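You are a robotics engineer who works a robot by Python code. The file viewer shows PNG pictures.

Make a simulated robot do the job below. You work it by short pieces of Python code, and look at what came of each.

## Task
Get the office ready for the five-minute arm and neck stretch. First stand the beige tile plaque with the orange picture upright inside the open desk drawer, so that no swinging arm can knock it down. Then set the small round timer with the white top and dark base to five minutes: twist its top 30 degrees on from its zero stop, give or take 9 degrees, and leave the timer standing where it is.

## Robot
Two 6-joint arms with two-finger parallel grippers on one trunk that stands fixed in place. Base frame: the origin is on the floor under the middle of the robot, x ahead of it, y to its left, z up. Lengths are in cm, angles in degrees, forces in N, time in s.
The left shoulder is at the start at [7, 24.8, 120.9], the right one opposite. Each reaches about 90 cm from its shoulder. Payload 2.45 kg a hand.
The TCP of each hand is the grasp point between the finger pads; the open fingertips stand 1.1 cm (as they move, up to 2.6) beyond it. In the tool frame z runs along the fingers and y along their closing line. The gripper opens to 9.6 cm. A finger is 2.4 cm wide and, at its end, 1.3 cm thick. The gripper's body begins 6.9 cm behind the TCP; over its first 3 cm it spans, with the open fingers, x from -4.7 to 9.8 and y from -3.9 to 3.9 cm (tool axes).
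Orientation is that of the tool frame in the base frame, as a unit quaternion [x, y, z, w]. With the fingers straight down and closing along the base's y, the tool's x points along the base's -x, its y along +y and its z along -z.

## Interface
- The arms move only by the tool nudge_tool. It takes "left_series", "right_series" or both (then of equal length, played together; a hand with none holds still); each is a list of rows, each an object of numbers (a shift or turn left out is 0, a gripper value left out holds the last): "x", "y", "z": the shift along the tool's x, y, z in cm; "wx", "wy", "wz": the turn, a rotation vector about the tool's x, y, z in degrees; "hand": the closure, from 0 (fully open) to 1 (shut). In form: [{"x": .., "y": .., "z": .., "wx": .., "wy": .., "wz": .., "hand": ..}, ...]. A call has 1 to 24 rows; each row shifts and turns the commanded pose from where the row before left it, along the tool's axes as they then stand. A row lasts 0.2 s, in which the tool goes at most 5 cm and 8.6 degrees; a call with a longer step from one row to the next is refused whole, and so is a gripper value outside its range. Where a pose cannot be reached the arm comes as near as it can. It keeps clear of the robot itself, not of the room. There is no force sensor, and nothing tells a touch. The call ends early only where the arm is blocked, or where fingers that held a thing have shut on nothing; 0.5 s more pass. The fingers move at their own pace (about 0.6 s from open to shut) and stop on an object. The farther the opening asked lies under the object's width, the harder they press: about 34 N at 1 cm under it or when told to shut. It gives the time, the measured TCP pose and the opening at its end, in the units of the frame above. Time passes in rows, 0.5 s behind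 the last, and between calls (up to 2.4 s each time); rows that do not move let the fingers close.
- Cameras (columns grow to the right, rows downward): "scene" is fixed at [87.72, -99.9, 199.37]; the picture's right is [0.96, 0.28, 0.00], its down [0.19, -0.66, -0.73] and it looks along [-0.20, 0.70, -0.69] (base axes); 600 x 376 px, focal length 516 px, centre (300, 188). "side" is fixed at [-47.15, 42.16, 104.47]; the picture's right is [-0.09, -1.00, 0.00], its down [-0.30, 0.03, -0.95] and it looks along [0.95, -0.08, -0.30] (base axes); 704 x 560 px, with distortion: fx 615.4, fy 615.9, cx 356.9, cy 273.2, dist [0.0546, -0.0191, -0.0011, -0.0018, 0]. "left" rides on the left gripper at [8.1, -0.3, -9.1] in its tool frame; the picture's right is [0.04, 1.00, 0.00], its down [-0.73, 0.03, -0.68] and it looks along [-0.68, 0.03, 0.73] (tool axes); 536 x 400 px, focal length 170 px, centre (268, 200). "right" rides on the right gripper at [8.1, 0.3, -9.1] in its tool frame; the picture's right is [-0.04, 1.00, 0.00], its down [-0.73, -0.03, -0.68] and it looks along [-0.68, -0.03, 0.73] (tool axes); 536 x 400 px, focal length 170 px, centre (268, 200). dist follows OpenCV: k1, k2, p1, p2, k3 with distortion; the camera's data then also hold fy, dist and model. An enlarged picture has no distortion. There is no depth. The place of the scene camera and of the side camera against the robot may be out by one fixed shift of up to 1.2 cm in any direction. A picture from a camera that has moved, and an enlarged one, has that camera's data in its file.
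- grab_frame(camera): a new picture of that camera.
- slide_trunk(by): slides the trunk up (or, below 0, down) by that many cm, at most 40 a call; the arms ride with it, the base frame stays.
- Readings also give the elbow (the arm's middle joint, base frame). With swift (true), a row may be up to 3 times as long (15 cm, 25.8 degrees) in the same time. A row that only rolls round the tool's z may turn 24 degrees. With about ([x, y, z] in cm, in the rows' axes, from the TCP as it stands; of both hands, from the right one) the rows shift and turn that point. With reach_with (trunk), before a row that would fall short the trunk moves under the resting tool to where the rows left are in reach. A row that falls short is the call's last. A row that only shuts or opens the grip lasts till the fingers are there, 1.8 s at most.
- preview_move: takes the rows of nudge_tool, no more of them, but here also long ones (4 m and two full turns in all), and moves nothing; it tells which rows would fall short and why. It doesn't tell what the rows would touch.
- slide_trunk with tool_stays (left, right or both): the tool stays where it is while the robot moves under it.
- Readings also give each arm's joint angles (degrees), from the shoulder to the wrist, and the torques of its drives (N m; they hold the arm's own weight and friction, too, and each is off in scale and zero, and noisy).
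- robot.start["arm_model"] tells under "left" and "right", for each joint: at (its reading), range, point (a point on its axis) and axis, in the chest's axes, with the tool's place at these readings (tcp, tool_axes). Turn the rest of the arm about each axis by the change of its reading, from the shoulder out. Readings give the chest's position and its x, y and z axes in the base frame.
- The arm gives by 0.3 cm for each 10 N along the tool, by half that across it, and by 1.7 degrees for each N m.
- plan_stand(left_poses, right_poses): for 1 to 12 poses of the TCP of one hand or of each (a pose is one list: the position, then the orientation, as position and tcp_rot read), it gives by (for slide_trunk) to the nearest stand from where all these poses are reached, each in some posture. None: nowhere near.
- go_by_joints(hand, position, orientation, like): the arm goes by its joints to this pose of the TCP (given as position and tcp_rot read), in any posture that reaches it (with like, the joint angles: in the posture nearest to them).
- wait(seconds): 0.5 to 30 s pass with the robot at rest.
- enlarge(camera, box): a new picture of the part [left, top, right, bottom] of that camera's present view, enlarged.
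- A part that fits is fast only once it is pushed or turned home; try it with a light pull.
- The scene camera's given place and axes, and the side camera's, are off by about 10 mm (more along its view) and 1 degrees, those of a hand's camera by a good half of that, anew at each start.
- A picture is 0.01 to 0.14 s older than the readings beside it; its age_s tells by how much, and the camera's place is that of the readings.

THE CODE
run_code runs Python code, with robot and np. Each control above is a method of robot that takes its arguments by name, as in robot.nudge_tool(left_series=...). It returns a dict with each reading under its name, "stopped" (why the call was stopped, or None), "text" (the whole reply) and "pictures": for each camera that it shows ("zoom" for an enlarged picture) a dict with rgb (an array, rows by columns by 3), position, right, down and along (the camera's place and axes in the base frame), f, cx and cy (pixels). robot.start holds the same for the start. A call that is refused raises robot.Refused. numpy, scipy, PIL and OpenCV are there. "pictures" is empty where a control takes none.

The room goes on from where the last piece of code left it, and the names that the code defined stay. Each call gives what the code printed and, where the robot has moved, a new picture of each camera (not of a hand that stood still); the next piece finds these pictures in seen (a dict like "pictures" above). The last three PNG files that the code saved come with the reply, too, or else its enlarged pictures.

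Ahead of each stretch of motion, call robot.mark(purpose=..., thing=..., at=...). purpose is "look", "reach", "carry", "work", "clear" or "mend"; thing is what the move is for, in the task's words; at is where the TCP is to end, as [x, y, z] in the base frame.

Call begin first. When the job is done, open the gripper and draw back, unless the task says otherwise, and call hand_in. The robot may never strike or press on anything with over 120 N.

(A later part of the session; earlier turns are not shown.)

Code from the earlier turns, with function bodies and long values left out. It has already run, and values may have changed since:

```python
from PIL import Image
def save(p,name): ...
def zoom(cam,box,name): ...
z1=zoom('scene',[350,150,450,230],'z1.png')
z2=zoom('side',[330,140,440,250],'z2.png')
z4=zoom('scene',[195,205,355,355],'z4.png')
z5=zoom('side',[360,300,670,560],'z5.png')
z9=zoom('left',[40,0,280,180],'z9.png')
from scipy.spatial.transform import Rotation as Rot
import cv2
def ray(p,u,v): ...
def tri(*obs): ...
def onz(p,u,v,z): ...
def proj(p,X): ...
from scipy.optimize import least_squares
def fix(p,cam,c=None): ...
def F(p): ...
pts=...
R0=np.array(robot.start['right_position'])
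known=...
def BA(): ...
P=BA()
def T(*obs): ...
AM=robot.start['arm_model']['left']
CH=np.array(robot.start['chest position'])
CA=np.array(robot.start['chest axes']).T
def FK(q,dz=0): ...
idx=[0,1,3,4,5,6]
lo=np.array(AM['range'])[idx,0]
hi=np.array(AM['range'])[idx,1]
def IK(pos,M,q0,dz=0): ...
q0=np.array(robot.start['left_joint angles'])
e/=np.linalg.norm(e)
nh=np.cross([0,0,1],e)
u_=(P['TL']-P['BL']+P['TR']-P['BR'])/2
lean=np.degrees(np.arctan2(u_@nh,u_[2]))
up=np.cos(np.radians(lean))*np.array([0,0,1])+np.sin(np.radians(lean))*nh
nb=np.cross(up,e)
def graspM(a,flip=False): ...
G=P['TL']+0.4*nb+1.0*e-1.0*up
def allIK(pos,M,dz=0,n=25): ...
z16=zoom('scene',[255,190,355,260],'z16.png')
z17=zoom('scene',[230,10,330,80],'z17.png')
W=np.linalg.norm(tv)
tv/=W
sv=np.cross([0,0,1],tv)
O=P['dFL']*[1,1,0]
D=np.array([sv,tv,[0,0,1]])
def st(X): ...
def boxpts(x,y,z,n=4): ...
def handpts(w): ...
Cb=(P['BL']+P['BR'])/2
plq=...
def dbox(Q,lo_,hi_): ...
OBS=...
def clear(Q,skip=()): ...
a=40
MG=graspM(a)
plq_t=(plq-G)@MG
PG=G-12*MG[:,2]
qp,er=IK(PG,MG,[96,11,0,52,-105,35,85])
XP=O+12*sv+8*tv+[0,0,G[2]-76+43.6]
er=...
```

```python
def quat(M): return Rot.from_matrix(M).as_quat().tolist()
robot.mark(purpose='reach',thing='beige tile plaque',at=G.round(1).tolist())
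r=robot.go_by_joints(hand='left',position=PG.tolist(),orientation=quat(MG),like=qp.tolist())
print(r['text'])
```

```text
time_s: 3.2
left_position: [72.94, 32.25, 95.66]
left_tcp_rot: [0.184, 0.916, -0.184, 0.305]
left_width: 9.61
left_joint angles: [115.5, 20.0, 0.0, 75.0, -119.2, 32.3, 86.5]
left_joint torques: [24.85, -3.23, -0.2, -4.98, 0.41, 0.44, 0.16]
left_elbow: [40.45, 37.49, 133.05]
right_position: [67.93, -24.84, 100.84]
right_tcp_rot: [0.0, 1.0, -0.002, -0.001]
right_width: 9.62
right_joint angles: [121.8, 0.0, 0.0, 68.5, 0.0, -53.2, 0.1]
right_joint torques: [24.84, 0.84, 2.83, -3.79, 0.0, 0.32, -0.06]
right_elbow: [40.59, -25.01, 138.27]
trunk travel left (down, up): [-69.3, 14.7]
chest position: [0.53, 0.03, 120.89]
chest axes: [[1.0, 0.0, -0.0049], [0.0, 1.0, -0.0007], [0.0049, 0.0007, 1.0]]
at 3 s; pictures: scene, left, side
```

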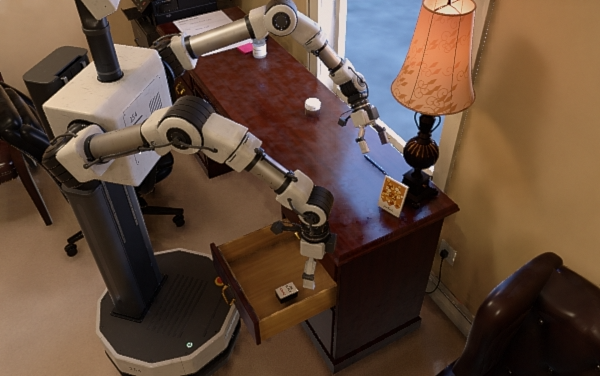

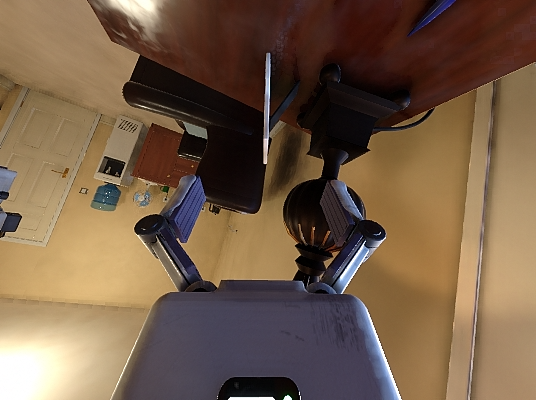

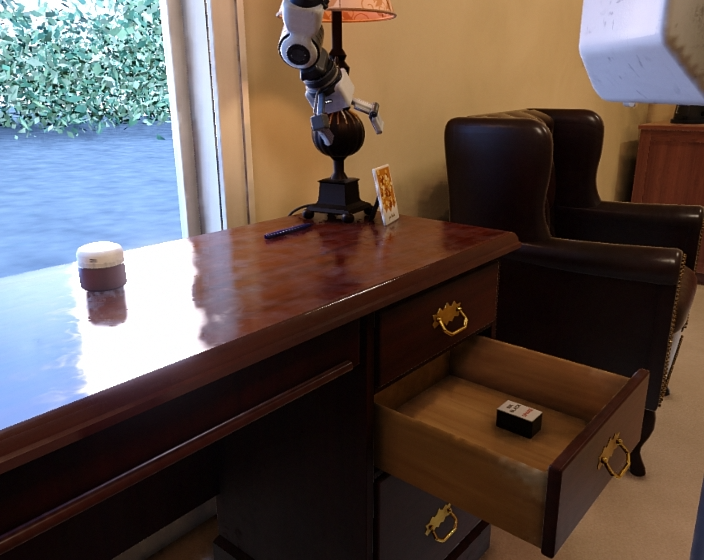

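```python
def zoom(cam,box,name):
    r=robot.enlarge(camera=cam,box=box)
    p=r['pictures']['zoom'];p['cam']=cam;save(p,name);return p
def overlay(p,Q,name):
    im=np.ascontiguousarray(p['rgb']).astype(np.uint8).copy()
    for X in Q:
        u,v=proj(F(p),X);cv2.circle(im,(int(round(u)),int(round(v))),2,(0,255,0),-1)
    Image.fromarray(im).save(name)
z20=zoom('left',[200,40,360,175],'z20.png')
for k in ['BL','TL','BR','TR','strut']: print(k,proj(F(z20),P[k]),proj(F(z20),P[k]+.8*nb))
z21=zoom('left',[160,140,370,260],'z21.png')
def pose(r,h='left'): return np.array(r[h+'_position']),Rot.from_quat(r[h+'_tcp_rot']).as_matrix()
p,M=pose(r)
for y in(-4.8,4.8):
    for x in(-1.1,1.1):print(x,y,proj(F(z21),p+M@[x,y,1.1]))
```

```text
BL [229.56  37.63] [247.79  38.57]
TL [222.73 292.43] [242.39 293.17]
BR [225.74 178.51] [238.9  179.09]
TR [220.34 367.14] [234.23 367.61]
strut [324.29 127.12] [339.87 127.85]
-1.1 -4.8 [127.84 194.31]
1.1 -4.8 [113.5  138.34]
-1.1 4.8 [418.47 202.47]
1.1 4.8 [437.92 148.68]
at 3 s; pictures: z20.png, z21.png
```

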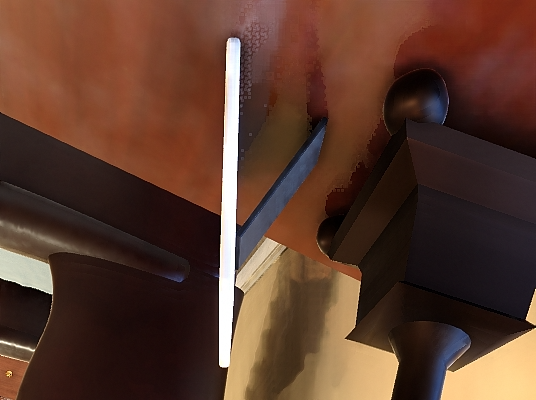

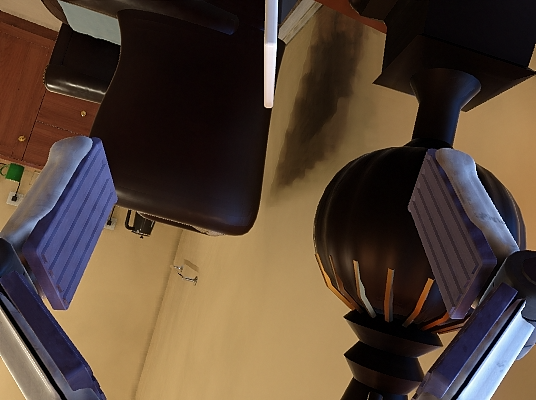

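```python
pts['BL'].append((z20,227,38));pts['TR'].append((z20,219,367));pts['strut'].append((z20,326,119))
for xy,uv in [((1.05,-4.8),(101,138)),((-1.05,-4.8),(117,196)),((1.05,4.8),(428,150)),((-1.05,4.8),(408,207))]:
    known.append((p+M@[xy[0],xy[1],1.1],z21,*uv))
P=BA()
for k in['BL','TL','TR','BR']: print(k,(P[k]-p)@M)
def onplane(pp,u,v,X0,n):
    o,d=ray(F(pp),u,v);return o+d*((X0-o)@n)/(d@n)
PF=np.array([e,up,nb]).T
for uv,ee in [((237,228),-1),((237,268),1),((326,119),-1),((319,160),1)]:
    X=onplane(z20,*uv,Cb+ee*e,e);print(uv,(X-Cb)@PF,X[2])
print('G in plaque',(G-Cb)@PF)
```

```text
scene [-0.32  0.05 -0.57  0.34 -0.53  0.66]
side [ 0.29  0.14 -0.66  0.23 -0.04  0.09]
left [ 0.4  -0.05 -0.56  0.2   0.01  0.  ]
right [ 0.08  0.14  0.08 -0.07  0.02  0.29]
BL [76.78 24.96 76.15] [0.02, 0.12, 0.14, 0.0, 0.11]
BR [84.39 21.04 76.19] [0.0, 0.0, 0.01]
TL [77.9  27.36 87.69] [0.06, 0.06]
TR [85.55 23.44 87.82] [0.02, 0.06, 0.07, 0.01]
ink1 [46.3   2.66 46.92] [0.07, 0.15, 0.09]
ink2 [49.35 -0.44 47.06] [0.05, 0.02, 0.04]
ink3 [54.19  4.32 47.01] [0.02, 0.08, 0.07]
ink4 [51.14  7.45 47.03] [0.11, 0.06, 0.11]
inkb1 [46.35  2.5  43.4 ] [0.02, 0.04, 0.04]
inkb2 [49.32 -0.46 43.51] [0.06, 0.06]
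dFR [ 47.16 -14.76  54.18] [0.06, 0.09, 0.09]
dFL [21.77 10.4  54.2 ] [0.09, 0.09]
pentip [78.11 40.05 76.6 ] [0.11, 0.15, 0.05]
penend [67.59 49.4  76.59] [0.01, 0.05, 0.05]
timer [41.7  71.22 81.92] [0.03, 0.1, 0.12]
ball [87.58 34.14 94.09] [0.09, 0.09]
strut [81.94 27.93 75.92] [0.18, 0.11, 0.13]
known [ 2.64 -0.57]
known [-0.83  0.02]
known [0.1  0.95]
known [-0.32 -2.3 ]
known [-0.47  1.02]
known [0.6  3.14]
known [-0.33 -1.14]
known [0.56 1.73]
known [ 2.75 -3.62]
BL [ 7.73 -0.19 19.72]
TL [ 0.19 -0.21 10.58]
TR [-6.48 -0.19 16.  ]
BR [ 1.13 -0.17 25.19]
(237, 228) [-1.    6.8   0.88] 82.62697717434368
(237, 268) [1.   7.72 0.98] 83.4996776641647
(326, 119) [-1.    0.72  5.2 ] 75.73319448225821
(319, 160) [1.   1.34 5.25] 76.31906023378104
G in plaque [-3.36 10.88  0.4 ]
at 3 s; pictures: none, as the robot has not moved
```

```python
def rows_from(p0,M0,poses):
    rows=[]
    for ps in poses:
        p1,M1=ps[0],ps[1]
        d=M0.T@(p1-p0);w=np.degrees(Rot.from_matrix(M0.T@M1).as_rotvec())
        row=dict(x=float(d[0]),y=float(d[1]),z=float(d[2]),wx=float(w[0]),wy=float(w[1]),wz=float(w[2]))
        if len(ps)>2 and ps[2] is not None: row['hand']=float(ps[2])
        rows.append(row);p0,M0=p1,M1
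    return rows
G2=G+0.1*MG[:,1]+0.3*MG[:,2]
fr=[.07,.2,.4,.6,.78,.91,.98,1,1];hs=[.25,.5,.64,.64,.64,.64,.64,.64,1]
rows=rows_from(PG,MG,[(PG+(G2-PG)*f,MG,h) for f,h in zip(fr,hs)])
robot.mark(purpose='reach',thing='beige tile plaque',at=G2.round(1).tolist())
r=robot.nudge_tool(left_series=rows);print(r['text'],G2)
z22=zoom('side',[330,140,440,250],'z22.png');z23=zoom('scene',[350,150,450,230],'z23.png')
```

```text
time_s: 5.8
left_position: [79.25, 26.75, 86.6]
left_tcp_rot: [0.183, 0.917, -0.184, 0.303]
left_width: 0.61
left_joint angles: [95.6, 10.7, 0.0, 48.7, -117.9, 35.9, 97.7]
left_joint torques: [27.93, -0.36, -0.03, -5.68, 0.56, 0.26, 0.13]
left_elbow: [44.07, 31.8, 121.18]
right_position: [67.94, -24.88, 100.83]
right_tcp_rot: [0.0, 1.0, -0.002, -0.001]
right_width: 9.62
right_joint angles: [121.9, 0.0, 0.0, 68.6, 0.0, -53.1, 0.1]
right_joint torques: [24.25, 1.26, 3.1, -3.59, 0.06, 0.24, -0.05]
right_elbow: [40.64, -25.09, 138.08]
left joints allow a turn about the tool's z of: [270.0, -70.0]
trunk travel left (down, up): [-69.3, 14.7]
chest position: [0.56, -0.01, 120.89]
chest axes: [[1.0, 0.0, -0.0052], [0.0, 1.0, -0.0004], [0.0052, 0.0004, 1.0]] [79.04 26.84 86.46]
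at 6 s; pictures: scene, left, side, z22.png, z23.png
```

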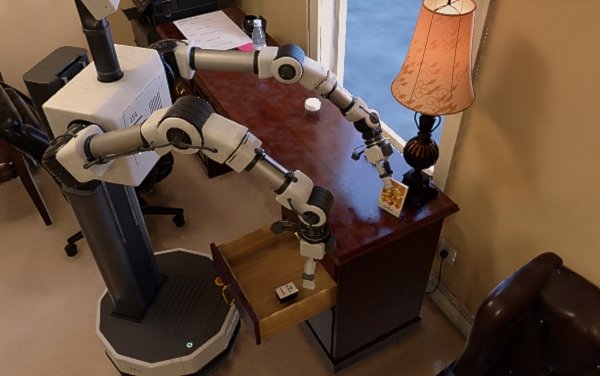

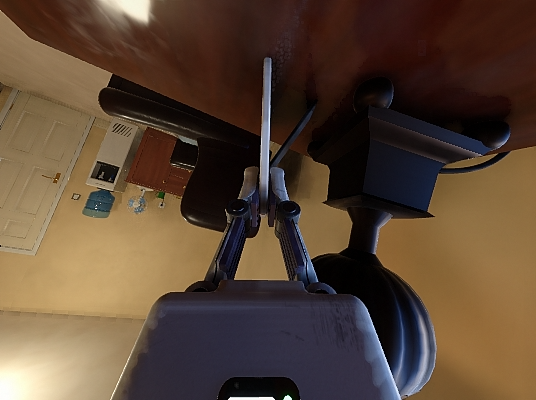

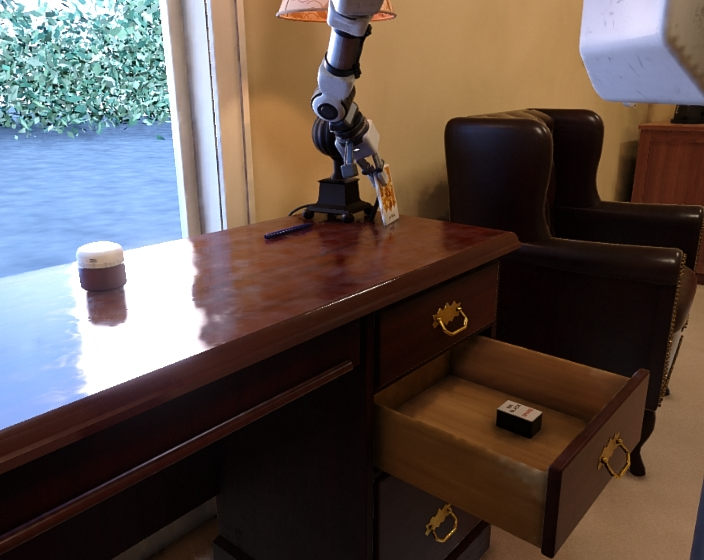

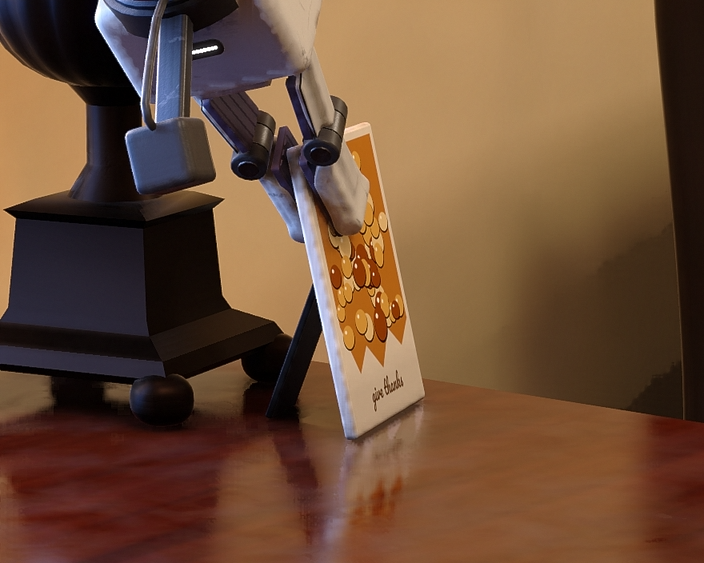

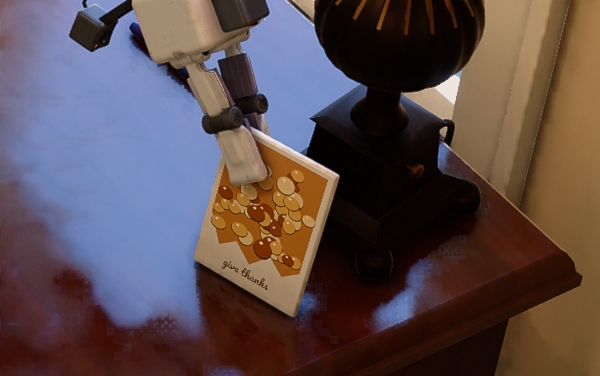

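```python
from scipy.interpolate import CubicSpline
pg,Mg=pose(r);qg=np.array(r['left_joint angles'])
zg=zoom('left',[180,40,380,190],'zg.png')
O=P['dFL']*[1,1,0]
Cb=(P['BL']+P['BR'])/2;Cb[2]=76.05
plq=np.array([Cb+a*e+b*up+c*nb for a in np.linspace(-4.3,4.3,7) for b in np.linspace(0,11.9,9) for c in (0,.7)]+[Cb+a*e+5.5*nh for a in(-1.2,1.2)])
plq_t=(plq-pg)@Mg
def W_(s,t,z): return O+s*sv+t*tv+[0,0,z]
def spline_path(wp,steps):
    wp=np.array(wp);d=np.r_[0,np.cumsum(np.linalg.norm(np.diff(wp,axis=0),axis=1))]
    cs=CubicSpline(d,wp,bc_type='natural');uu=np.linspace(0,d[-1],1000);X=cs(uu);L=np.r_[0,np.cumsum(np.linalg.norm(np.diff(X,axis=0),axis=1))]
    f=np.cumsum(steps)/np.sum(steps);return cs(np.interp(f*L[-1],L,uu)),f,L[-1]
print(st(pg))
s0,t0,_=st(pg)
wp=[pg,W_(s0-.7,t0-.4,88.4),W_(s0-4,t0-2,90.6),W_(38,24,91.2),W_(26,18.5,90.8),W_(18.3,15,88.3),W_(15,12.5,81.5),W_(13.2,9.6,71),W_(12.5,8.3,62),W_(12.5,8.3,56.6)]
steps=[.8,1.6,2.6,3.5]+[4]*15+[3.4,2.8,2.1,1.4,.7]
X,f,L=spline_path(wp,steps);print(L)
q=qg;poses=[]
def handdense(w):
    h=w/2
    return np.vstack([boxpts((-1.2,1.2),(-h-1.4,h+1.4),(-2,2.6),6),boxpts((-1.4,1.4),(-h-2.2,h+2.2),(-4,-1.2),6),boxpts((-2.7,2.7),(-3.9,3.9),(-12,-6.9),7),boxpts((-4.9,-2.7),(-2.5,2.5),(-12,-7.2),5),boxpts((-4.2,4.2),(-4.2,4.2),(-25,-12),8),boxpts((7,10.8),(-1.8,1.5),(-12.8,-8.3),6),boxpts((3,7),(-.8,.8),(-12.5,-10.5),5)])
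for x,ff in zip(X,f):
    M=Mg;poses.append((x,M));q,er=IK(x,M,q);J=FK(q)[2]
    c1=clear(plq_t@M.T+x);c2=clear(handdense(.6)@M.T+x);c3=clear(np.linspace(J[3],J[5],20))
    print(st(x),q.round(),round(er,1),[(min(c,key=c.get),round(float(min(c.values())),1)) for c in(c1,c2,c3)])
rows=rows_from(pg,Mg,poses)
print(robot.preview_move(left_series=rows)['text'])
```

```text
[52.11 29.25 86.6 ]
72.8550532976731
[51.9  29.12 87.29] [  96.   11.    0.   48. -120.   36.  100.] 0.0 [('top', 0.5), ('top', 8.1), ('top', 26.7)]
[51.29 28.78 88.59] [  99.   11.    0.   53. -118.   35.   97.] 0.0 [('top', 1.8), ('top', 9.4), ('top', 28.0)]
[49.59 27.92 90.01] [ 104.   11.    0.   62. -113.   33.   91.] 0.0 [('top', 3.2), ('top', 10.8), ('top', 29.4)]
[46.75 26.72 90.96] [ 109.   11.    0.   73. -105.   30.   80.] 0.0 [('top', 4.1), ('top', 11.8), ('top', 30.3)]
[43.25 25.6  91.33] [113.  10.   0.  83. -92.  28.  67.] 0.0 [('top', 4.5), ('top', 12.2), ('top', 30.7)]
[39.71 24.56 91.27] [116.   8.   0.  92. -79.  28.  54.] 0.0 [('top', 4.5), ('top', 12.1), ('top', 30.6)]
[36.23 23.33 91.15] [118.   7.   0. 100. -67.  30.  42.] 0.0 [('top', 4.3), ('top', 12.0), ('top', 30.5)]
[32.86 21.83 91.1 ] [119.   5.   0. 108. -57.  33.  32.] 0.0 [('top', 4.3), ('top', 11.9), ('top', 30.5)]
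[29.54 20.21 91.02] [120.   3.   0. 115. -48.  37.  24.] 0.0 [('top', 4.2), ('top', 11.8), ('top', 30.4)]
[26.22 18.6  90.82] [121.   1.   0. 122. -42.  42.  18.] 0.0 [('top', 4.0), ('top', 11.6), ('top', 30.2)]
[22.87 17.11 90.37] [120.  -3.   0. 128. -36.  49.  15.] 0.0 [('top', 3.7), ('top', 11.2), ('top', 29.9)]
[19.67 15.68 89.26] [118.  -7.   0. 133. -32.  56.  12.] 0.0 [('top', 3.0), ('top', 10.9), ('top', 29.2)]
[17.16 14.34 86.96] [113. -10.   0. 135. -28.  63.  10.] 0.0 [('top', 4.0), ('top', 10.2), ('top', 27.6)]
[15.67 13.2  83.78] [106. -11.   0. 134. -25.  67.   7.] 0.0 [('top', 5.4), ('top', 9.3), ('top', 25.2)]
[14.72 12.16 80.37] [ 99. -10.   0. 131. -24.  71.   4.] 0.0 [('handle', 6.4), ('top', 8.6), ('top', 22.5)]
[14.02 11.13 76.9 ] [ 93.  -8.   0. 128. -23.  72.   1.] 0.0 [('handle', 6.4), ('top', 8.4), ('top', 19.9)]
[13.49 10.17 73.37] [ 87.  -7.   0. 123. -23.  73.  -1.] 0.0 [('handle', 6.9), ('top', 7.8), ('top', 17.5)]
[13.07  9.34 69.8 ] [ 81.  -6.   0. 118. -24.  73.  -3.] 0.0 [('handle', 7.4), ('top', 7.5), ('top', 15.5)]
[12.73  8.7  66.17] [ 76.  -5.   0. 112. -24.  72.  -3.] 0.0 [('lwall', 7.1), ('top', 7.2), ('top', 14.0)]
[12.54  8.36 63.06] [ 71.  -4.   0. 106. -25.  71.  -3.] 0.0 [('lwall', 6.5), ('top', 7.3), ('top', 13.0)]
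[12.48  8.26 60.48] [ 68.  -4.   0. 101. -26.  69.  -3.] 0.0 [('lwall', 6.2), ('lwall', 6.7), ('top', 12.3)]
[12.48  8.26 58.54] [ 65.  -3.   0.  96. -26.  67.  -2.] 0.0 [('lwall', 6.1), ('lwall', 5.2), ('top', 11.7)]
[12.49  8.29 57.25] [ 63.  -3.   0.  93. -26.  66.  -2.] 0.0 [('lwall', 6.0), ('lwall', 4.2), ('top', 11.4)]
[12.5  8.3 56.6] [ 62.  -3.   0.  92. -26.  66.  -1.] 0.0 [('lwall', 6.0), ('lwall', 3.7), ('top', 11.3)]
every row is in reach
at 6 s; pictures: scene, side, zg.png
```

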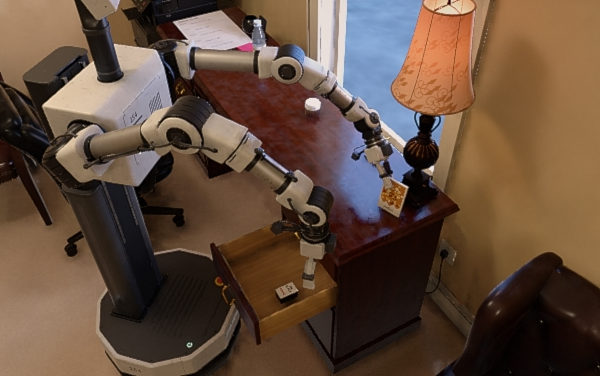

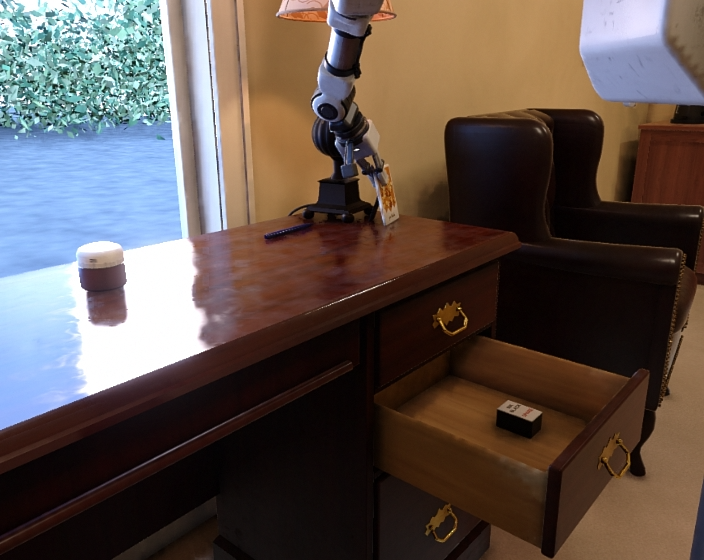

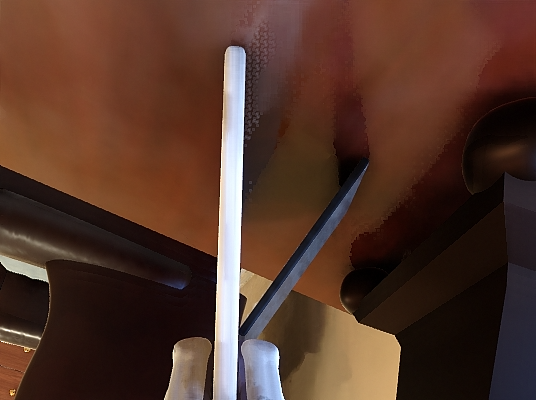

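```python
robot.mark(purpose='carry',thing='beige tile plaque',at=W_(12.5,8.3,54.1).round(1).tolist())
r=robot.nudge_tool(left_series=rows);print(r['text'],X[-1])
z24=zoom('left',[180,40,380,190],'z24.png');z25=zoom('scene',[200,220,310,290],'z25.png');z26=zoom('side',[360,300,560,470],'z26.png')
```

```text
time_s: 11.8
left_position: [36.4, 13.48, 56.16]
left_tcp_rot: [0.182, 0.917, -0.183, 0.303]
left_width: 0.61
left_joint angles: [62.0, -3.0, 0.0, 91.5, -26.4, 66.1, -1.5]
left_joint torques: [16.39, -0.47, -0.06, 3.37, -0.21, 1.06, 0.09]
left_elbow: [38.55, 23.16, 100.28]
right_position: [67.91, -24.95, 100.95]
right_tcp_rot: [0.0, 1.0, -0.002, -0.001]
right_width: 9.62
right_joint angles: [121.6, 0.0, 0.0, 68.1, 0.0, -53.4, 0.1]
right_joint torques: [24.38, 1.16, 2.72, -3.42, 0.03, 0.26, -0.04]
right_elbow: [40.75, -24.62, 137.88]
left joints allow a turn about the tool's z of: [170.0, -170.0]
trunk travel left (down, up): [-69.3, 14.7]
chest position: [0.46, -0.06, 120.84]
chest axes: [[1.0, 0.0, -0.0043], [0.0, 1.0, 0.0001], [0.0043, -0.0001, 1.0]] [36.47 13.41 56.6 ]
at 12 s; pictures: scene, left, side, z24.png, z25.png, z26.png
```

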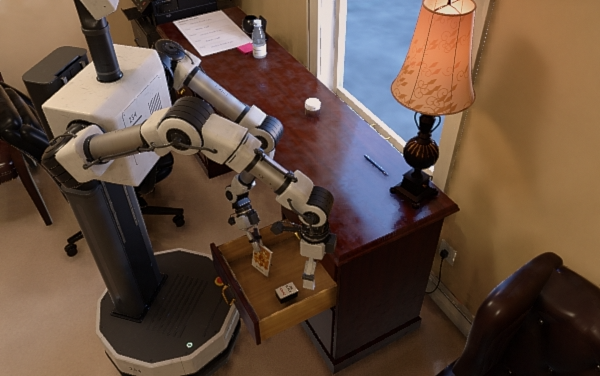

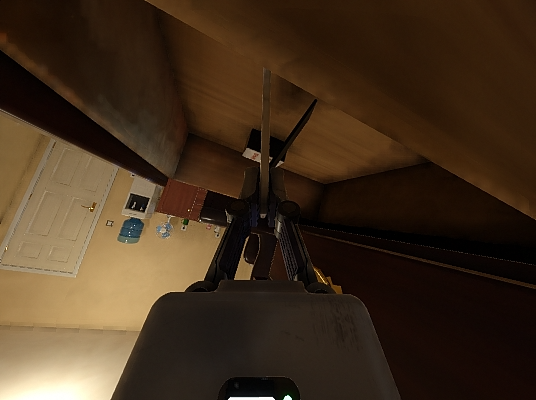

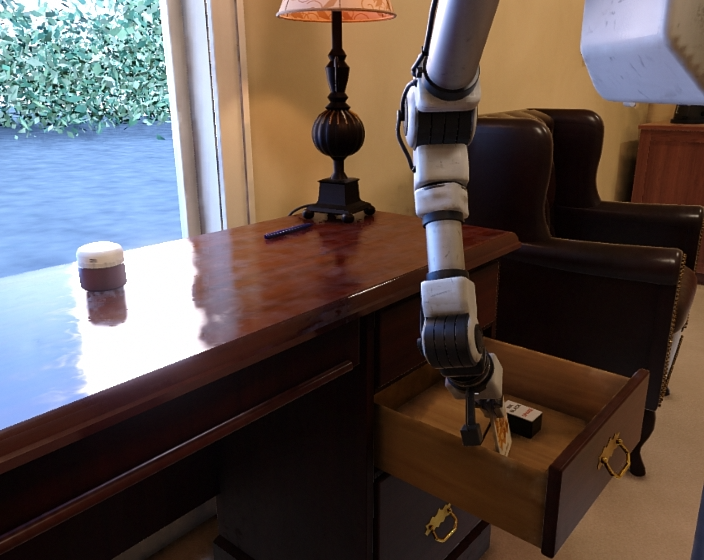

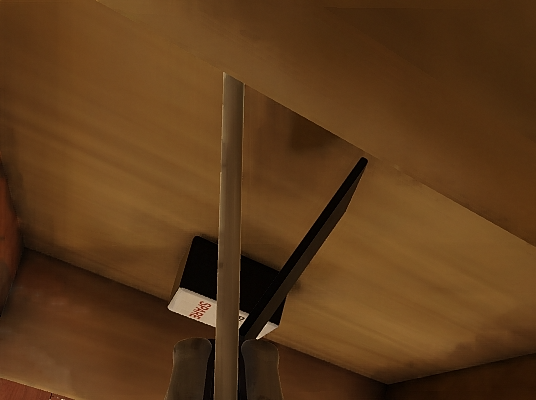

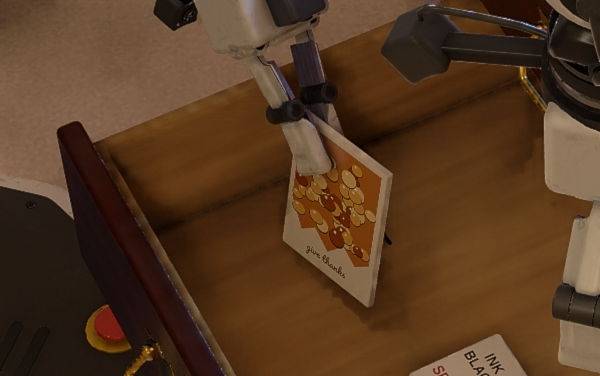

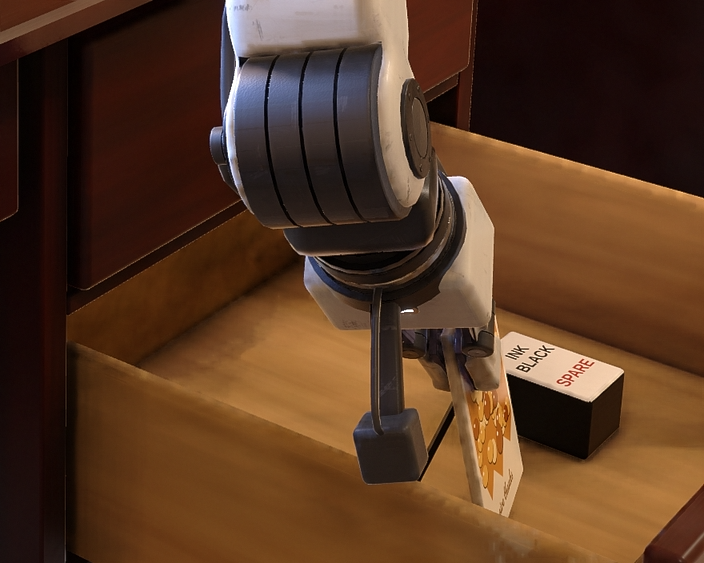

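```python
p,M=pose(r)
print('BR pred',M@((P['BR']-pg)@Mg)+p,'tri',T((z25,368,307),(z26,523,473)),'orig',T((z1,293,318),(z2,425,397)))
print('inkb1',T((z4,302,228),(z26,586,460),(z24,195,236)),T((z4,302,228),(z26,586,460)))
print('ink1',T((z4,301,212),(z26,592,403),(z24,180,288)),proj(F(z24),P['ink1']),proj(F(z24),P['inkb1']))
print('far floor corner',T((z5,212,163),(z24,388,384)))
print('near right floor corner',T((z9,133,217),(z24,25,247)))
print('inkb4',T((z5,313,274),(z24,283,274)))
```

```text
BR pred [41.56  7.79 45.74] tri (array([41.56,  7.84, 45.97]), [0.05, 0.05]) orig (array([84.4 , 21.05, 76.18]), [0.0, 0.0])
inkb1 (array([46.39,  2.51, 43.39]), [0.03, 0.02, 0.05]) (array([46.37,  2.5 , 43.39]), [0.01, 0.01])
ink1 (array([46.3 ,  2.61, 46.98]), [0.08, 0.11, 0.04]) [180.36 287.  ] [193.76 235.42]
far floor corner (array([72.95, 11.05, 43.23]), [0.05, 0.05])
near right floor corner (array([ 47.17, -14.12,  43.33]), [0.18, 0.18])
inkb4 (array([48.34,  8.26, 45.  ]), [0.16, 0.16])
at 12 s; pictures: none, as the robot has not moved
```

```python
robot.mark(purpose='carry',thing='beige tile plaque',at=(p-[0,0,2.4]).round(1).tolist())
rows=rows_from(p,M,[(p-[0,0,d],M) for d in(.7,1.5,2.0,2.25,2.4)])
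r=robot.nudge_tool(left_series=rows);print(r['text'])
z27=zoom('left',[180,40,380,190],'z27.png');z28=zoom('scene',[200,220,310,290],'z28.png');z29=zoom('side',[360,300,560,470],'z29.png')
```

```text
time_s: 13.1
left_position: [36.64, 13.39, 53.92]
left_tcp_rot: [0.182, 0.917, -0.183, 0.303]
left_width: 0.61
left_joint angles: [58.6, -2.8, 0.0, 85.5, -27.1, 63.7, -0.4]
left_joint torques: [15.23, -0.44, 0.0, 3.3, -0.17, 1.06, 0.07]
left_elbow: [37.35, 22.86, 98.64]
right_position: [67.91, -24.95, 100.95]
right_tcp_rot: [0.0, 1.0, -0.001, -0.001]
right_width: 9.62
right_joint angles: [121.6, 0.0, 0.0, 68.1, 0.0, -53.4, 0.1]
right_joint torques: [23.96, 0.65, 2.76, -4.13, 0.05, 0.32, -0.05]
right_elbow: [40.75, -24.62, 137.88]
left joints allow a turn about the tool's z of: [170.0, -170.0]
trunk travel left (down, up): [-69.3, 14.7]
chest position: [0.45, -0.07, 120.84]
chest axes: [[1.0, 0.0, -0.0042], [0.0, 1.0, 0.0001], [0.0042, -0.0001, 1.0]]
at 13 s; pictures: scene, left, side, z27.png, z28.png, z29.png
```

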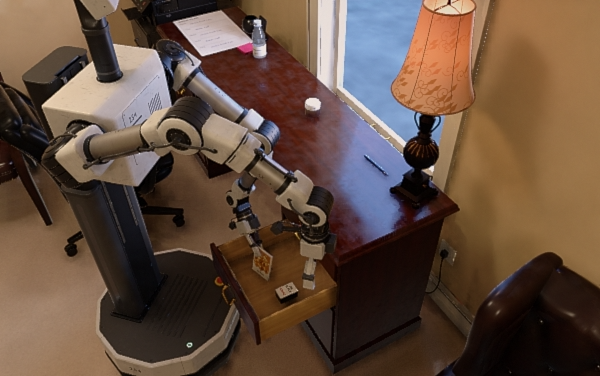

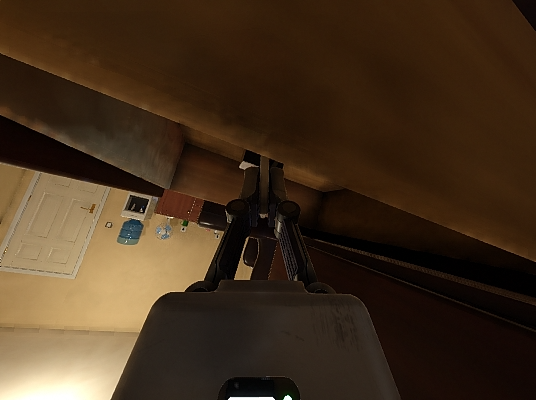

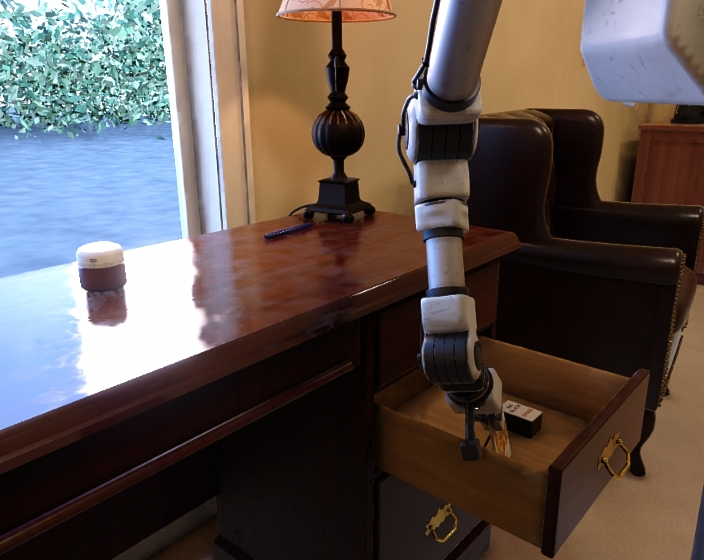

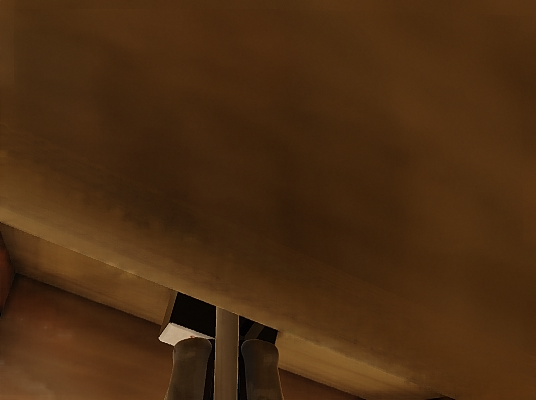

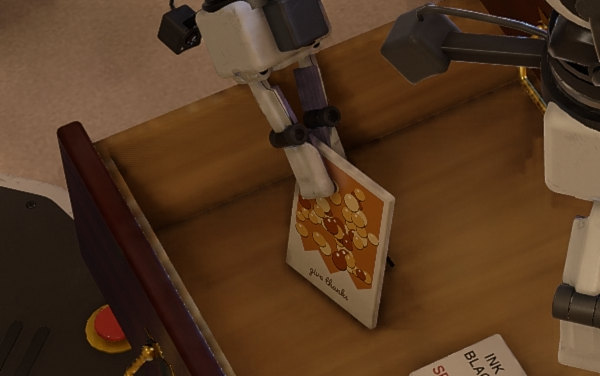

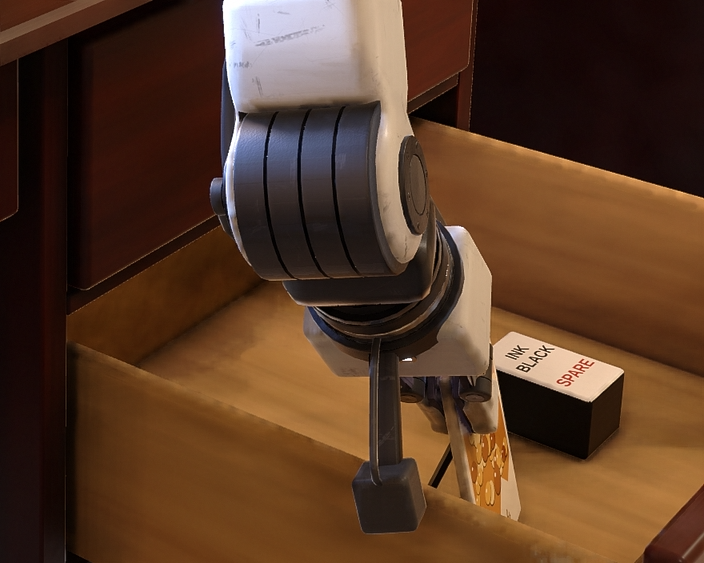

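```python
from scipy.spatial.transform import Slerp
p,M=pose(r);q=np.array(r['left_joint angles'])
TC=P['timer'].copy()
def downM(az):
    x=np.array([np.cos(np.radians(az)),np.sin(np.radians(az)),0]);z=np.array([0,0,-1.]);return np.array([x,np.cross(z,x),z]).T
for az in [100,70]:
    for z in [91,81.8]:
        for qq in allIK(np.r_[TC[:2],z],downM(az)): print(az,z,qq.round(),FK(qq)[2][3])
p1=p-[0,0,.2];print(st(p1),st(p1-5*M[:,2]))
wp=[p1,p1-2*M[:,2]+[0,0,.3],p1-4*M[:,2]+[0,0,2],W_(12.5,4.5,66),W_(13.5,5,75),W_(17,5,83),W_(24,2,88.5),W_(32,-3,91)]
steps=[.8,1.6,2.6,3.5]+[4.2]*9+[3.2,2]
X,f,L=spline_path(wp,steps);print(L)
Mend=Slerp([0,1],Rot.from_matrix([M,downM(100)]))(.3).as_matrix()
sl=Slerp([0,1],Rot.from_matrix([M,Mend]))
poses=[(p1,M),(p1,M,.6)]
plq_w=plq_t@M.T+p1
for x,ff in zip(X,f):
    g=np.clip((ff-.2)/.8,0,1);Mi=sl(g).as_matrix();poses.append((x,Mi,float(np.clip(.6*(1-(ff-.55)/.4),0,.6))));q,er=IK(x,Mi,q);J=FK(q)[2]
    H=handdense(9.6*(1-poses[-1][2]))@Mi.T+x
    c2=clear(H);c3=clear(np.linspace(J[3],J[5],20))
    print(st(x),q.round(),round(er,1),round(poses[-1][2],2),[(min(c,key=c.get),round(float(min(c.values())),1)) for c in(c2,c3)])
PT=np.r_[TC[:2],91];qt,er=IK(PT,downM(100),[120,55,0,70,-70,-60,-30]);print(qt,er)
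for ff in np.linspace(0,1,11):
    pp,m,J=FK(q+(qt-q)*ff);Q=handdense(9.6)@m.T+pp;print(pp,Q[:,2].min().round(1),m[:,2])
rows=rows_from(p,M,poses);print(robot.preview_move(left_series=rows)['text'])
```

```text
100 91 [139.  71.   0.  74. -61. -56. -98.] [ 17.24  60.48 127.94]
100 91 [139.  71.   0.  74. 120.  56.  82.] [ 17.26  60.47 127.95]
100 81.8 [ 113.   62.    0.   67.  -34.  -39. -113.] [ 24.43  58.08 125.  ]
100 81.8 [113.  62.   0.  67. 146.  39.  67.] [ 24.45  58.08 125.  ]
70 91 [139.  71.   0.  74. 120.  56.  52.] [ 17.26  60.47 127.95]
70 91 [ 139.   71.    0.   74.  -61.  -56. -128.] [ 17.24  60.48 127.94]
70 81.8 [113.  62.   0.  67. 146.  39.  37.] [ 24.45  58.08 124.99]
70 81.8 [ 113.   62.    0.   67.  -34.  -39. -143.] [ 24.43  58.09 125.  ]
[12.6   8.44 53.72] [12.46  5.13 57.47]
50.32464515400683
[12.58  7.95 54.33] [ 59.  -3.   0.  86. -27.  64.  -0.] 0.0 0.6 [('lwall', 2.3), ('top', 10.8)]
[12.54  7.06 55.61] [ 60.  -2.   0.  90. -27.  66.  -2.] 0.0 0.6 [('lwall', 2.6), ('top', 11.0)]
[12.5   6.04 57.93] [ 63.  -1.   0.  96. -28.  69.  -3.] 0.0 0.6 [('lwall', 3.4), ('top', 11.4)]
[12.46  5.14 61.23] [ 67.  -0.   0. 104. -28.  73.  -5.] 0.0 0.6 [('lwall', 5.3), ('top', 12.3)]
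[12.48  4.54 65.29] [ 72.   1.   0. 113. -28.  75.  -8.] 0.0 0.6 [('top', 7.4), ('top', 13.8)]
[12.67  4.52 69.39] [ 78.   1.   0. 121. -28.  75. -11.] 0.0 0.6 [('top', 7.8), ('top', 15.6)]
[13.18  4.85 73.44] [ 85.   1.   0. 128. -28.  74. -13.] 0.0 0.6 [('top', 7.5), ('top', 18.0)]
[14.17  5.19 77.41] [ 92.   3.   0. 133. -29.  70. -15.] 0.0 0.6 [('top', 6.9), ('top', 20.7)]
[15.81  5.22 81.16] [100.   7.   0. 137. -30.  64. -18.] 0.0 0.57 [('top', 6.3), ('top', 23.5)]
[18.21  4.64 84.42] [108.  14.   0. 139. -33.  54. -22.] 0.0 0.44 [('top', 5.8), ('top', 26.0)]
[21.21  3.42 86.92] [116.  25.   0. 139. -33.  41. -30.] 0.0 0.32 [('top', 7.4), ('top', 28.2)]
[24.48  1.73 88.72] [123.  37.   0. 137. -29.  27. -42.] 0.0 0.2 [('top', 9.2), ('top', 30.1)]
[27.84 -0.28 89.95] [130.  48.   0. 134.  -9.  14. -70.] 0.0 0.08 [('top', 10.4), ('top', 31.5)]
[30.4  -1.94 90.62] [ 136.   57.    0.  130.   44.   10. -128.] 0.0 0.0 [('top', 11.1), ('top', 32.4)]
[32. -3. 91.] [ 139.   62.    0.  128.   75.   13. -163.] 0.0 0.0 [('top', 11.5), ('top', 32.9)]
[139.32  71.47   0.    74.47 -60.51 -55.7  -97.89] 1.4905021006938847e-12
[42.19 35.21 91.  ] 87.6 [ 0.31 -0.39 -0.87]
[46.77 37.42 92.13] 89.2 [ 0.45 -0.4  -0.8 ]
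[50.06 39.44 93.46] 89.9 [ 0.54 -0.42 -0.73]
[52.07 41.39 94.53] 90.6 [ 0.58 -0.46 -0.68]
[52.94 43.48 95.03] 90.7 [ 0.57 -0.49 -0.66]
[52.81 46.   94.82] 90.3 [ 0.53 -0.51 -0.68]
[51.87 49.22 93.97] 89.3 [ 0.46 -0.5  -0.74]
[50.23 53.36 92.75] 88.2 [ 0.37 -0.44 -0.82]
[47.98 58.5  91.54] 87.4 [ 0.26 -0.33 -0.91]
[45.13 64.54 90.81] 87.4 [ 0.14 -0.18 -0.97]
[41.7  71.22 91.  ] 88.4 [ 0.  0. -1.]
every row is in reach
at 13 s; pictures: scene, side
```

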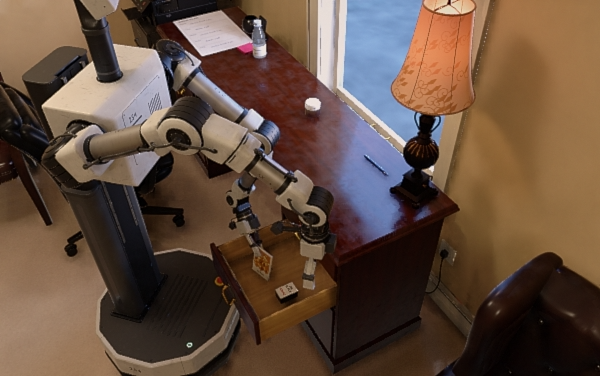

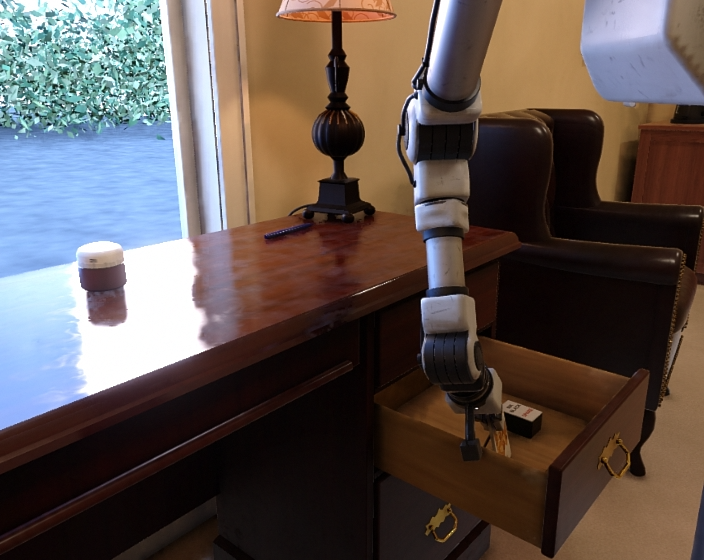

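```python
q=np.array(r['left_joint angles'])
wp=[p1,p1-2*M[:,2]+[0,0,.3],p1-4*M[:,2]+[0,0,2],W_(12.5,4.5,66),W_(13.5,5,75),W_(17,5,83),W_(24,2,89)]
steps=[.8,1.6,2.6,3.5]+[4.2]*7+[3.2,1.8]
X,f,L=spline_path(wp,steps)
Mend=Slerp([0,1],Rot.from_matrix([M,downM(100)]))(.22).as_matrix()
sl=Slerp([0,1],Rot.from_matrix([M,Mend]))
poses=[(p1,M),(p1,M,.6)]
for x,ff in zip(X,f):
    g=np.clip((ff-.22)/.78,0,1);Mi=sl(g).as_matrix();poses.append((x,Mi,float(np.clip(.6*(1-(ff-.6)/.38),0,.6))));q,er=IK(x,Mi,q)
    c2=clear(handdense(9.6*(1-poses[-1][2]))@Mi.T+x)
    print(st(x),q.round(),round(er,1),round(poses[-1][2],2),round(float(min(c2.values())),1))
for ff in np.linspace(0,1,11):
    pp,m,J=FK(q+(qt-q)*ff);Q=handdense(9.6)@m.T+pp;print(pp,Q[:,2].min().round(1),m[:,2])
rows=rows_from(p,M,poses);pv=robot.preview_move(left_series=rows)['text'];print(pv)
assert 'every row is in reach' in pv
robot.mark(purpose='clear',thing='beige tile plaque',at=X[-1].round(1).tolist())
r=robot.nudge_tool(left_series=rows);print(r['text'])
z30=zoom('scene',[200,220,310,290],'z30.png');z31=zoom('side',[360,300,560,470],'z31.png')
```

```text
[12.58  7.96 54.31] [ 59.  -3.   0.  86. -27.  64.  -0.] 0.0 0.6 2.3
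[12.55  7.09 55.56] [ 60.  -2.   0.  90. -27.  66.  -2.] 0.0 0.6 2.6
[12.5   6.08 57.81] [ 63.  -1.   0.  96. -28.  69.  -3.] 0.0 0.6 3.4
[12.47  5.19 61.01] [ 67.  -0.   0. 104. -28.  72.  -5.] 0.0 0.6 5.2
[12.48  4.57 64.96] [ 72.   1.   0. 112. -28.  74.  -8.] 0.0 0.6 7.4
[12.63  4.5  68.94] [ 78.   1.   0. 120. -28.  75. -11.] 0.0 0.6 7.9
[13.08  4.8  72.9 ] [ 84.   1.   0. 127. -28.  74. -13.] 0.0 0.6 7.6
[13.98  5.15 76.77] [ 91.   2.   0. 133. -29.  71. -15.] 0.0 0.6 6.9
[15.45  5.26 80.48] [ 99.   6.   0. 137. -30.  65. -17.] 0.0 0.46 5.9
[17.62  4.82 83.78] [107.  12.   0. 139. -32.  57. -21.] 0.0 0.31 5.2
[20.4   3.72 86.41] [114.  22.   0. 140. -33.  45. -28.] 0.0 0.15 6.8
[22.69  2.64 88.1 ] [120.  31.   0. 139. -32.  35. -35.] 0.0 0.03 8.4
[24.  2. 89.] [123.  36.   0. 138. -30.  29. -40.] 0.0 0.0 9.3
[40.1  26.01 89.  ] 85.4 [ 0.36 -0.41 -0.84]
[42.86 28.71 88.64] 85.5 [ 0.35 -0.4  -0.85]
[45.32 32.05 88.48] 85.5 [ 0.34 -0.38 -0.86]
[47.36 35.98 88.48] 85.1 [ 0.33 -0.35 -0.88]
[48.88 40.46 88.63] 84.9 [ 0.32 -0.3  -0.9 ]
[49.75 45.37 88.9 ] 85.0 [ 0.29 -0.25 -0.92]
[49.88 50.61 89.27] 85.3 [ 0.26 -0.19 -0.95]
[49.18 56.01 89.7 ] 85.9 [ 0.22 -0.13 -0.97]
[47.58 61.38 90.16] 86.6 [ 0.16 -0.07 -0.98]
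[45.08 66.52 90.6 ] 87.5 [ 0.09 -0.03 -1.  ]
[41.7  71.22 91.  ] 88.4 [ 0.  0. -1.]
every row is in reach
time_s: 17.4
left_position: [39.56, 26.12, 88.93]
left_tcp_rot: [0.295, 0.912, -0.147, 0.244]
left_width: 9.62
left_joint angles: [123.5, 37.6, 0.0, 139.3, -27.8, 29.4, -44.3]
left_joint torques: [14.88, -4.81, -0.09, 3.06, -0.27, 0.46, 0.16]
left_elbow: [33.65, 47.76, 134.59]
right_position: [67.95, -24.62, 101.07]
right_tcp_rot: [0.0, 1.0, -0.002, -0.001]
right_width: 9.62
right_joint angles: [121.6, 0.0, 0.0, 68.1, -0.1, -53.4, 0.1]
right_joint torques: [24.76, 1.42, 2.44, -3.65, 0.02, 0.32, -0.08]
right_elbow: [40.75, -24.62, 137.88]
left joints allow a turn about the tool's z of: [130.0, -210.0]
trunk travel left (down, up): [-69.3, 14.7]
chest position: [0.56, 0.11, 120.87]
chest axes: [[1.0, 0.0001, -0.0041], [-0.0001, 1.0, -0.0008], [0.0041, 0.0008, 1.0]]
at 17 s; pictures: scene, left, side, z30.png, z31.png
```

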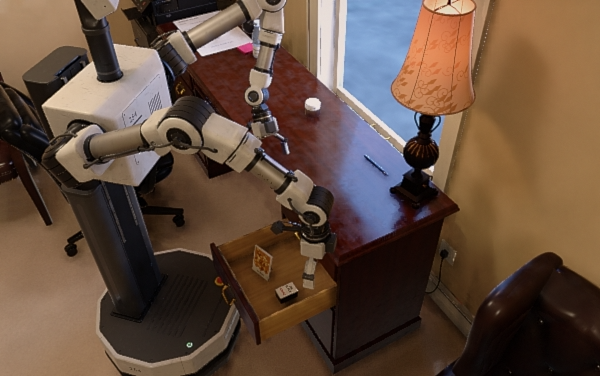

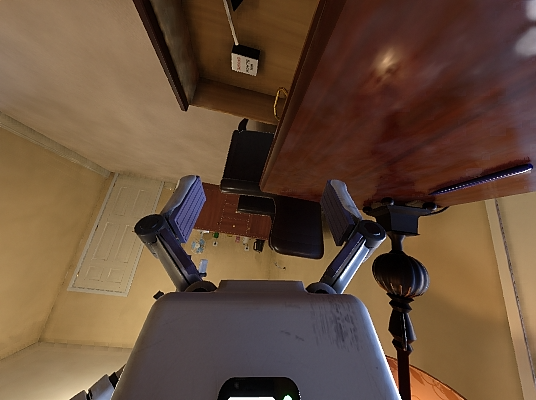

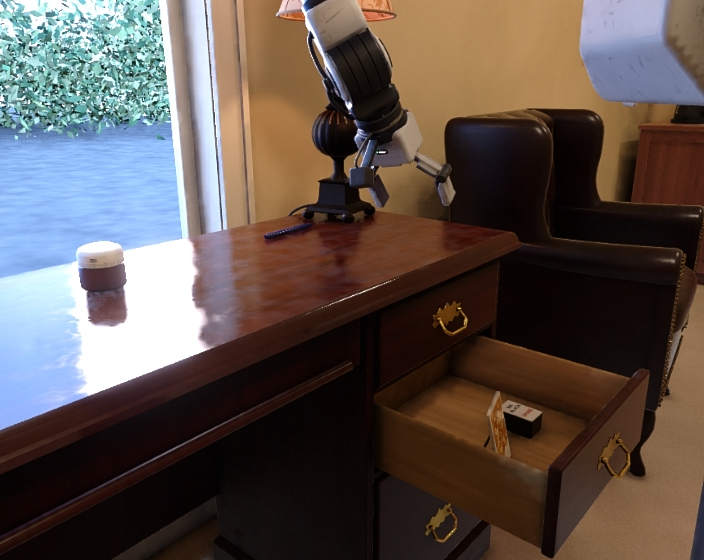

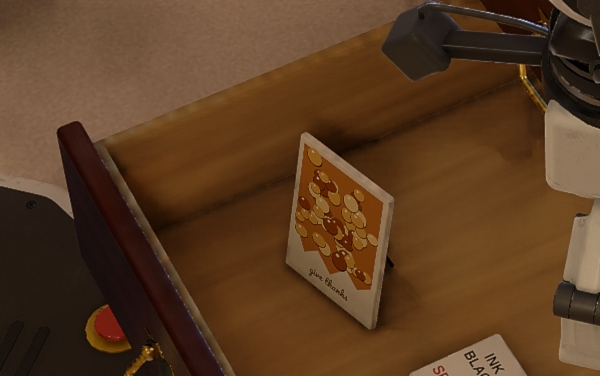

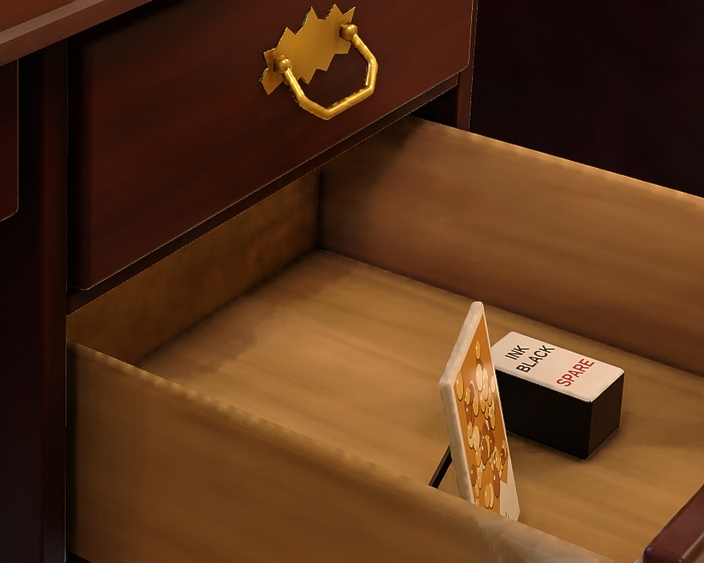

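```python
robot.mark(purpose='reach',thing='small round timer',at=[round(TC[0],1),round(TC[1],1),81.8])
r=robot.go_by_joints(hand='left',position=PT.tolist(),orientation=quat(downM(100)),like=qt.tolist());print(r['text'])
z32=zoom('left',[215,80,320,160],'z32.png');z33=zoom('side',[55,225,155,305],'z33.png');z34=zoom('scene',[283,85,343,125],'z34.png')
```

```text
time_s: 19.8
left_position: [41.7, 71.3, 90.92]
left_tcp_rot: [0.641, 0.767, 0.0, 0.0]
left_width: 9.62
left_joint angles: [141.0, 72.5, 0.0, 75.0, -62.3, -56.6, -97.1]
left_joint torques: [10.9, -16.35, -0.05, -2.07, -0.02, 0.1, 0.14]
left_elbow: [16.56, 61.11, 127.32]
right_position: [67.98, -24.61, 101.05]
right_tcp_rot: [0.0, 1.0, -0.002, -0.001]
right_width: 9.62
right_joint angles: [121.5, 0.1, 0.0, 67.9, -0.1, -53.5, 0.0]
right_joint torques: [24.1, 0.99, 2.45, -3.35, 0.02, 0.32, -0.01]
right_elbow: [40.93, -25.02, 137.81]
trunk travel left (down, up): [-69.3, 14.7]
chest position: [0.53, 0.21, 120.84]
chest axes: [[1.0, 0.0001, -0.004], [-0.0001, 1.0, -0.0018], [0.004, 0.0018, 1.0]]
at 20 s; pictures: scene, left, side, z32.png, z33.png, z34.png
```

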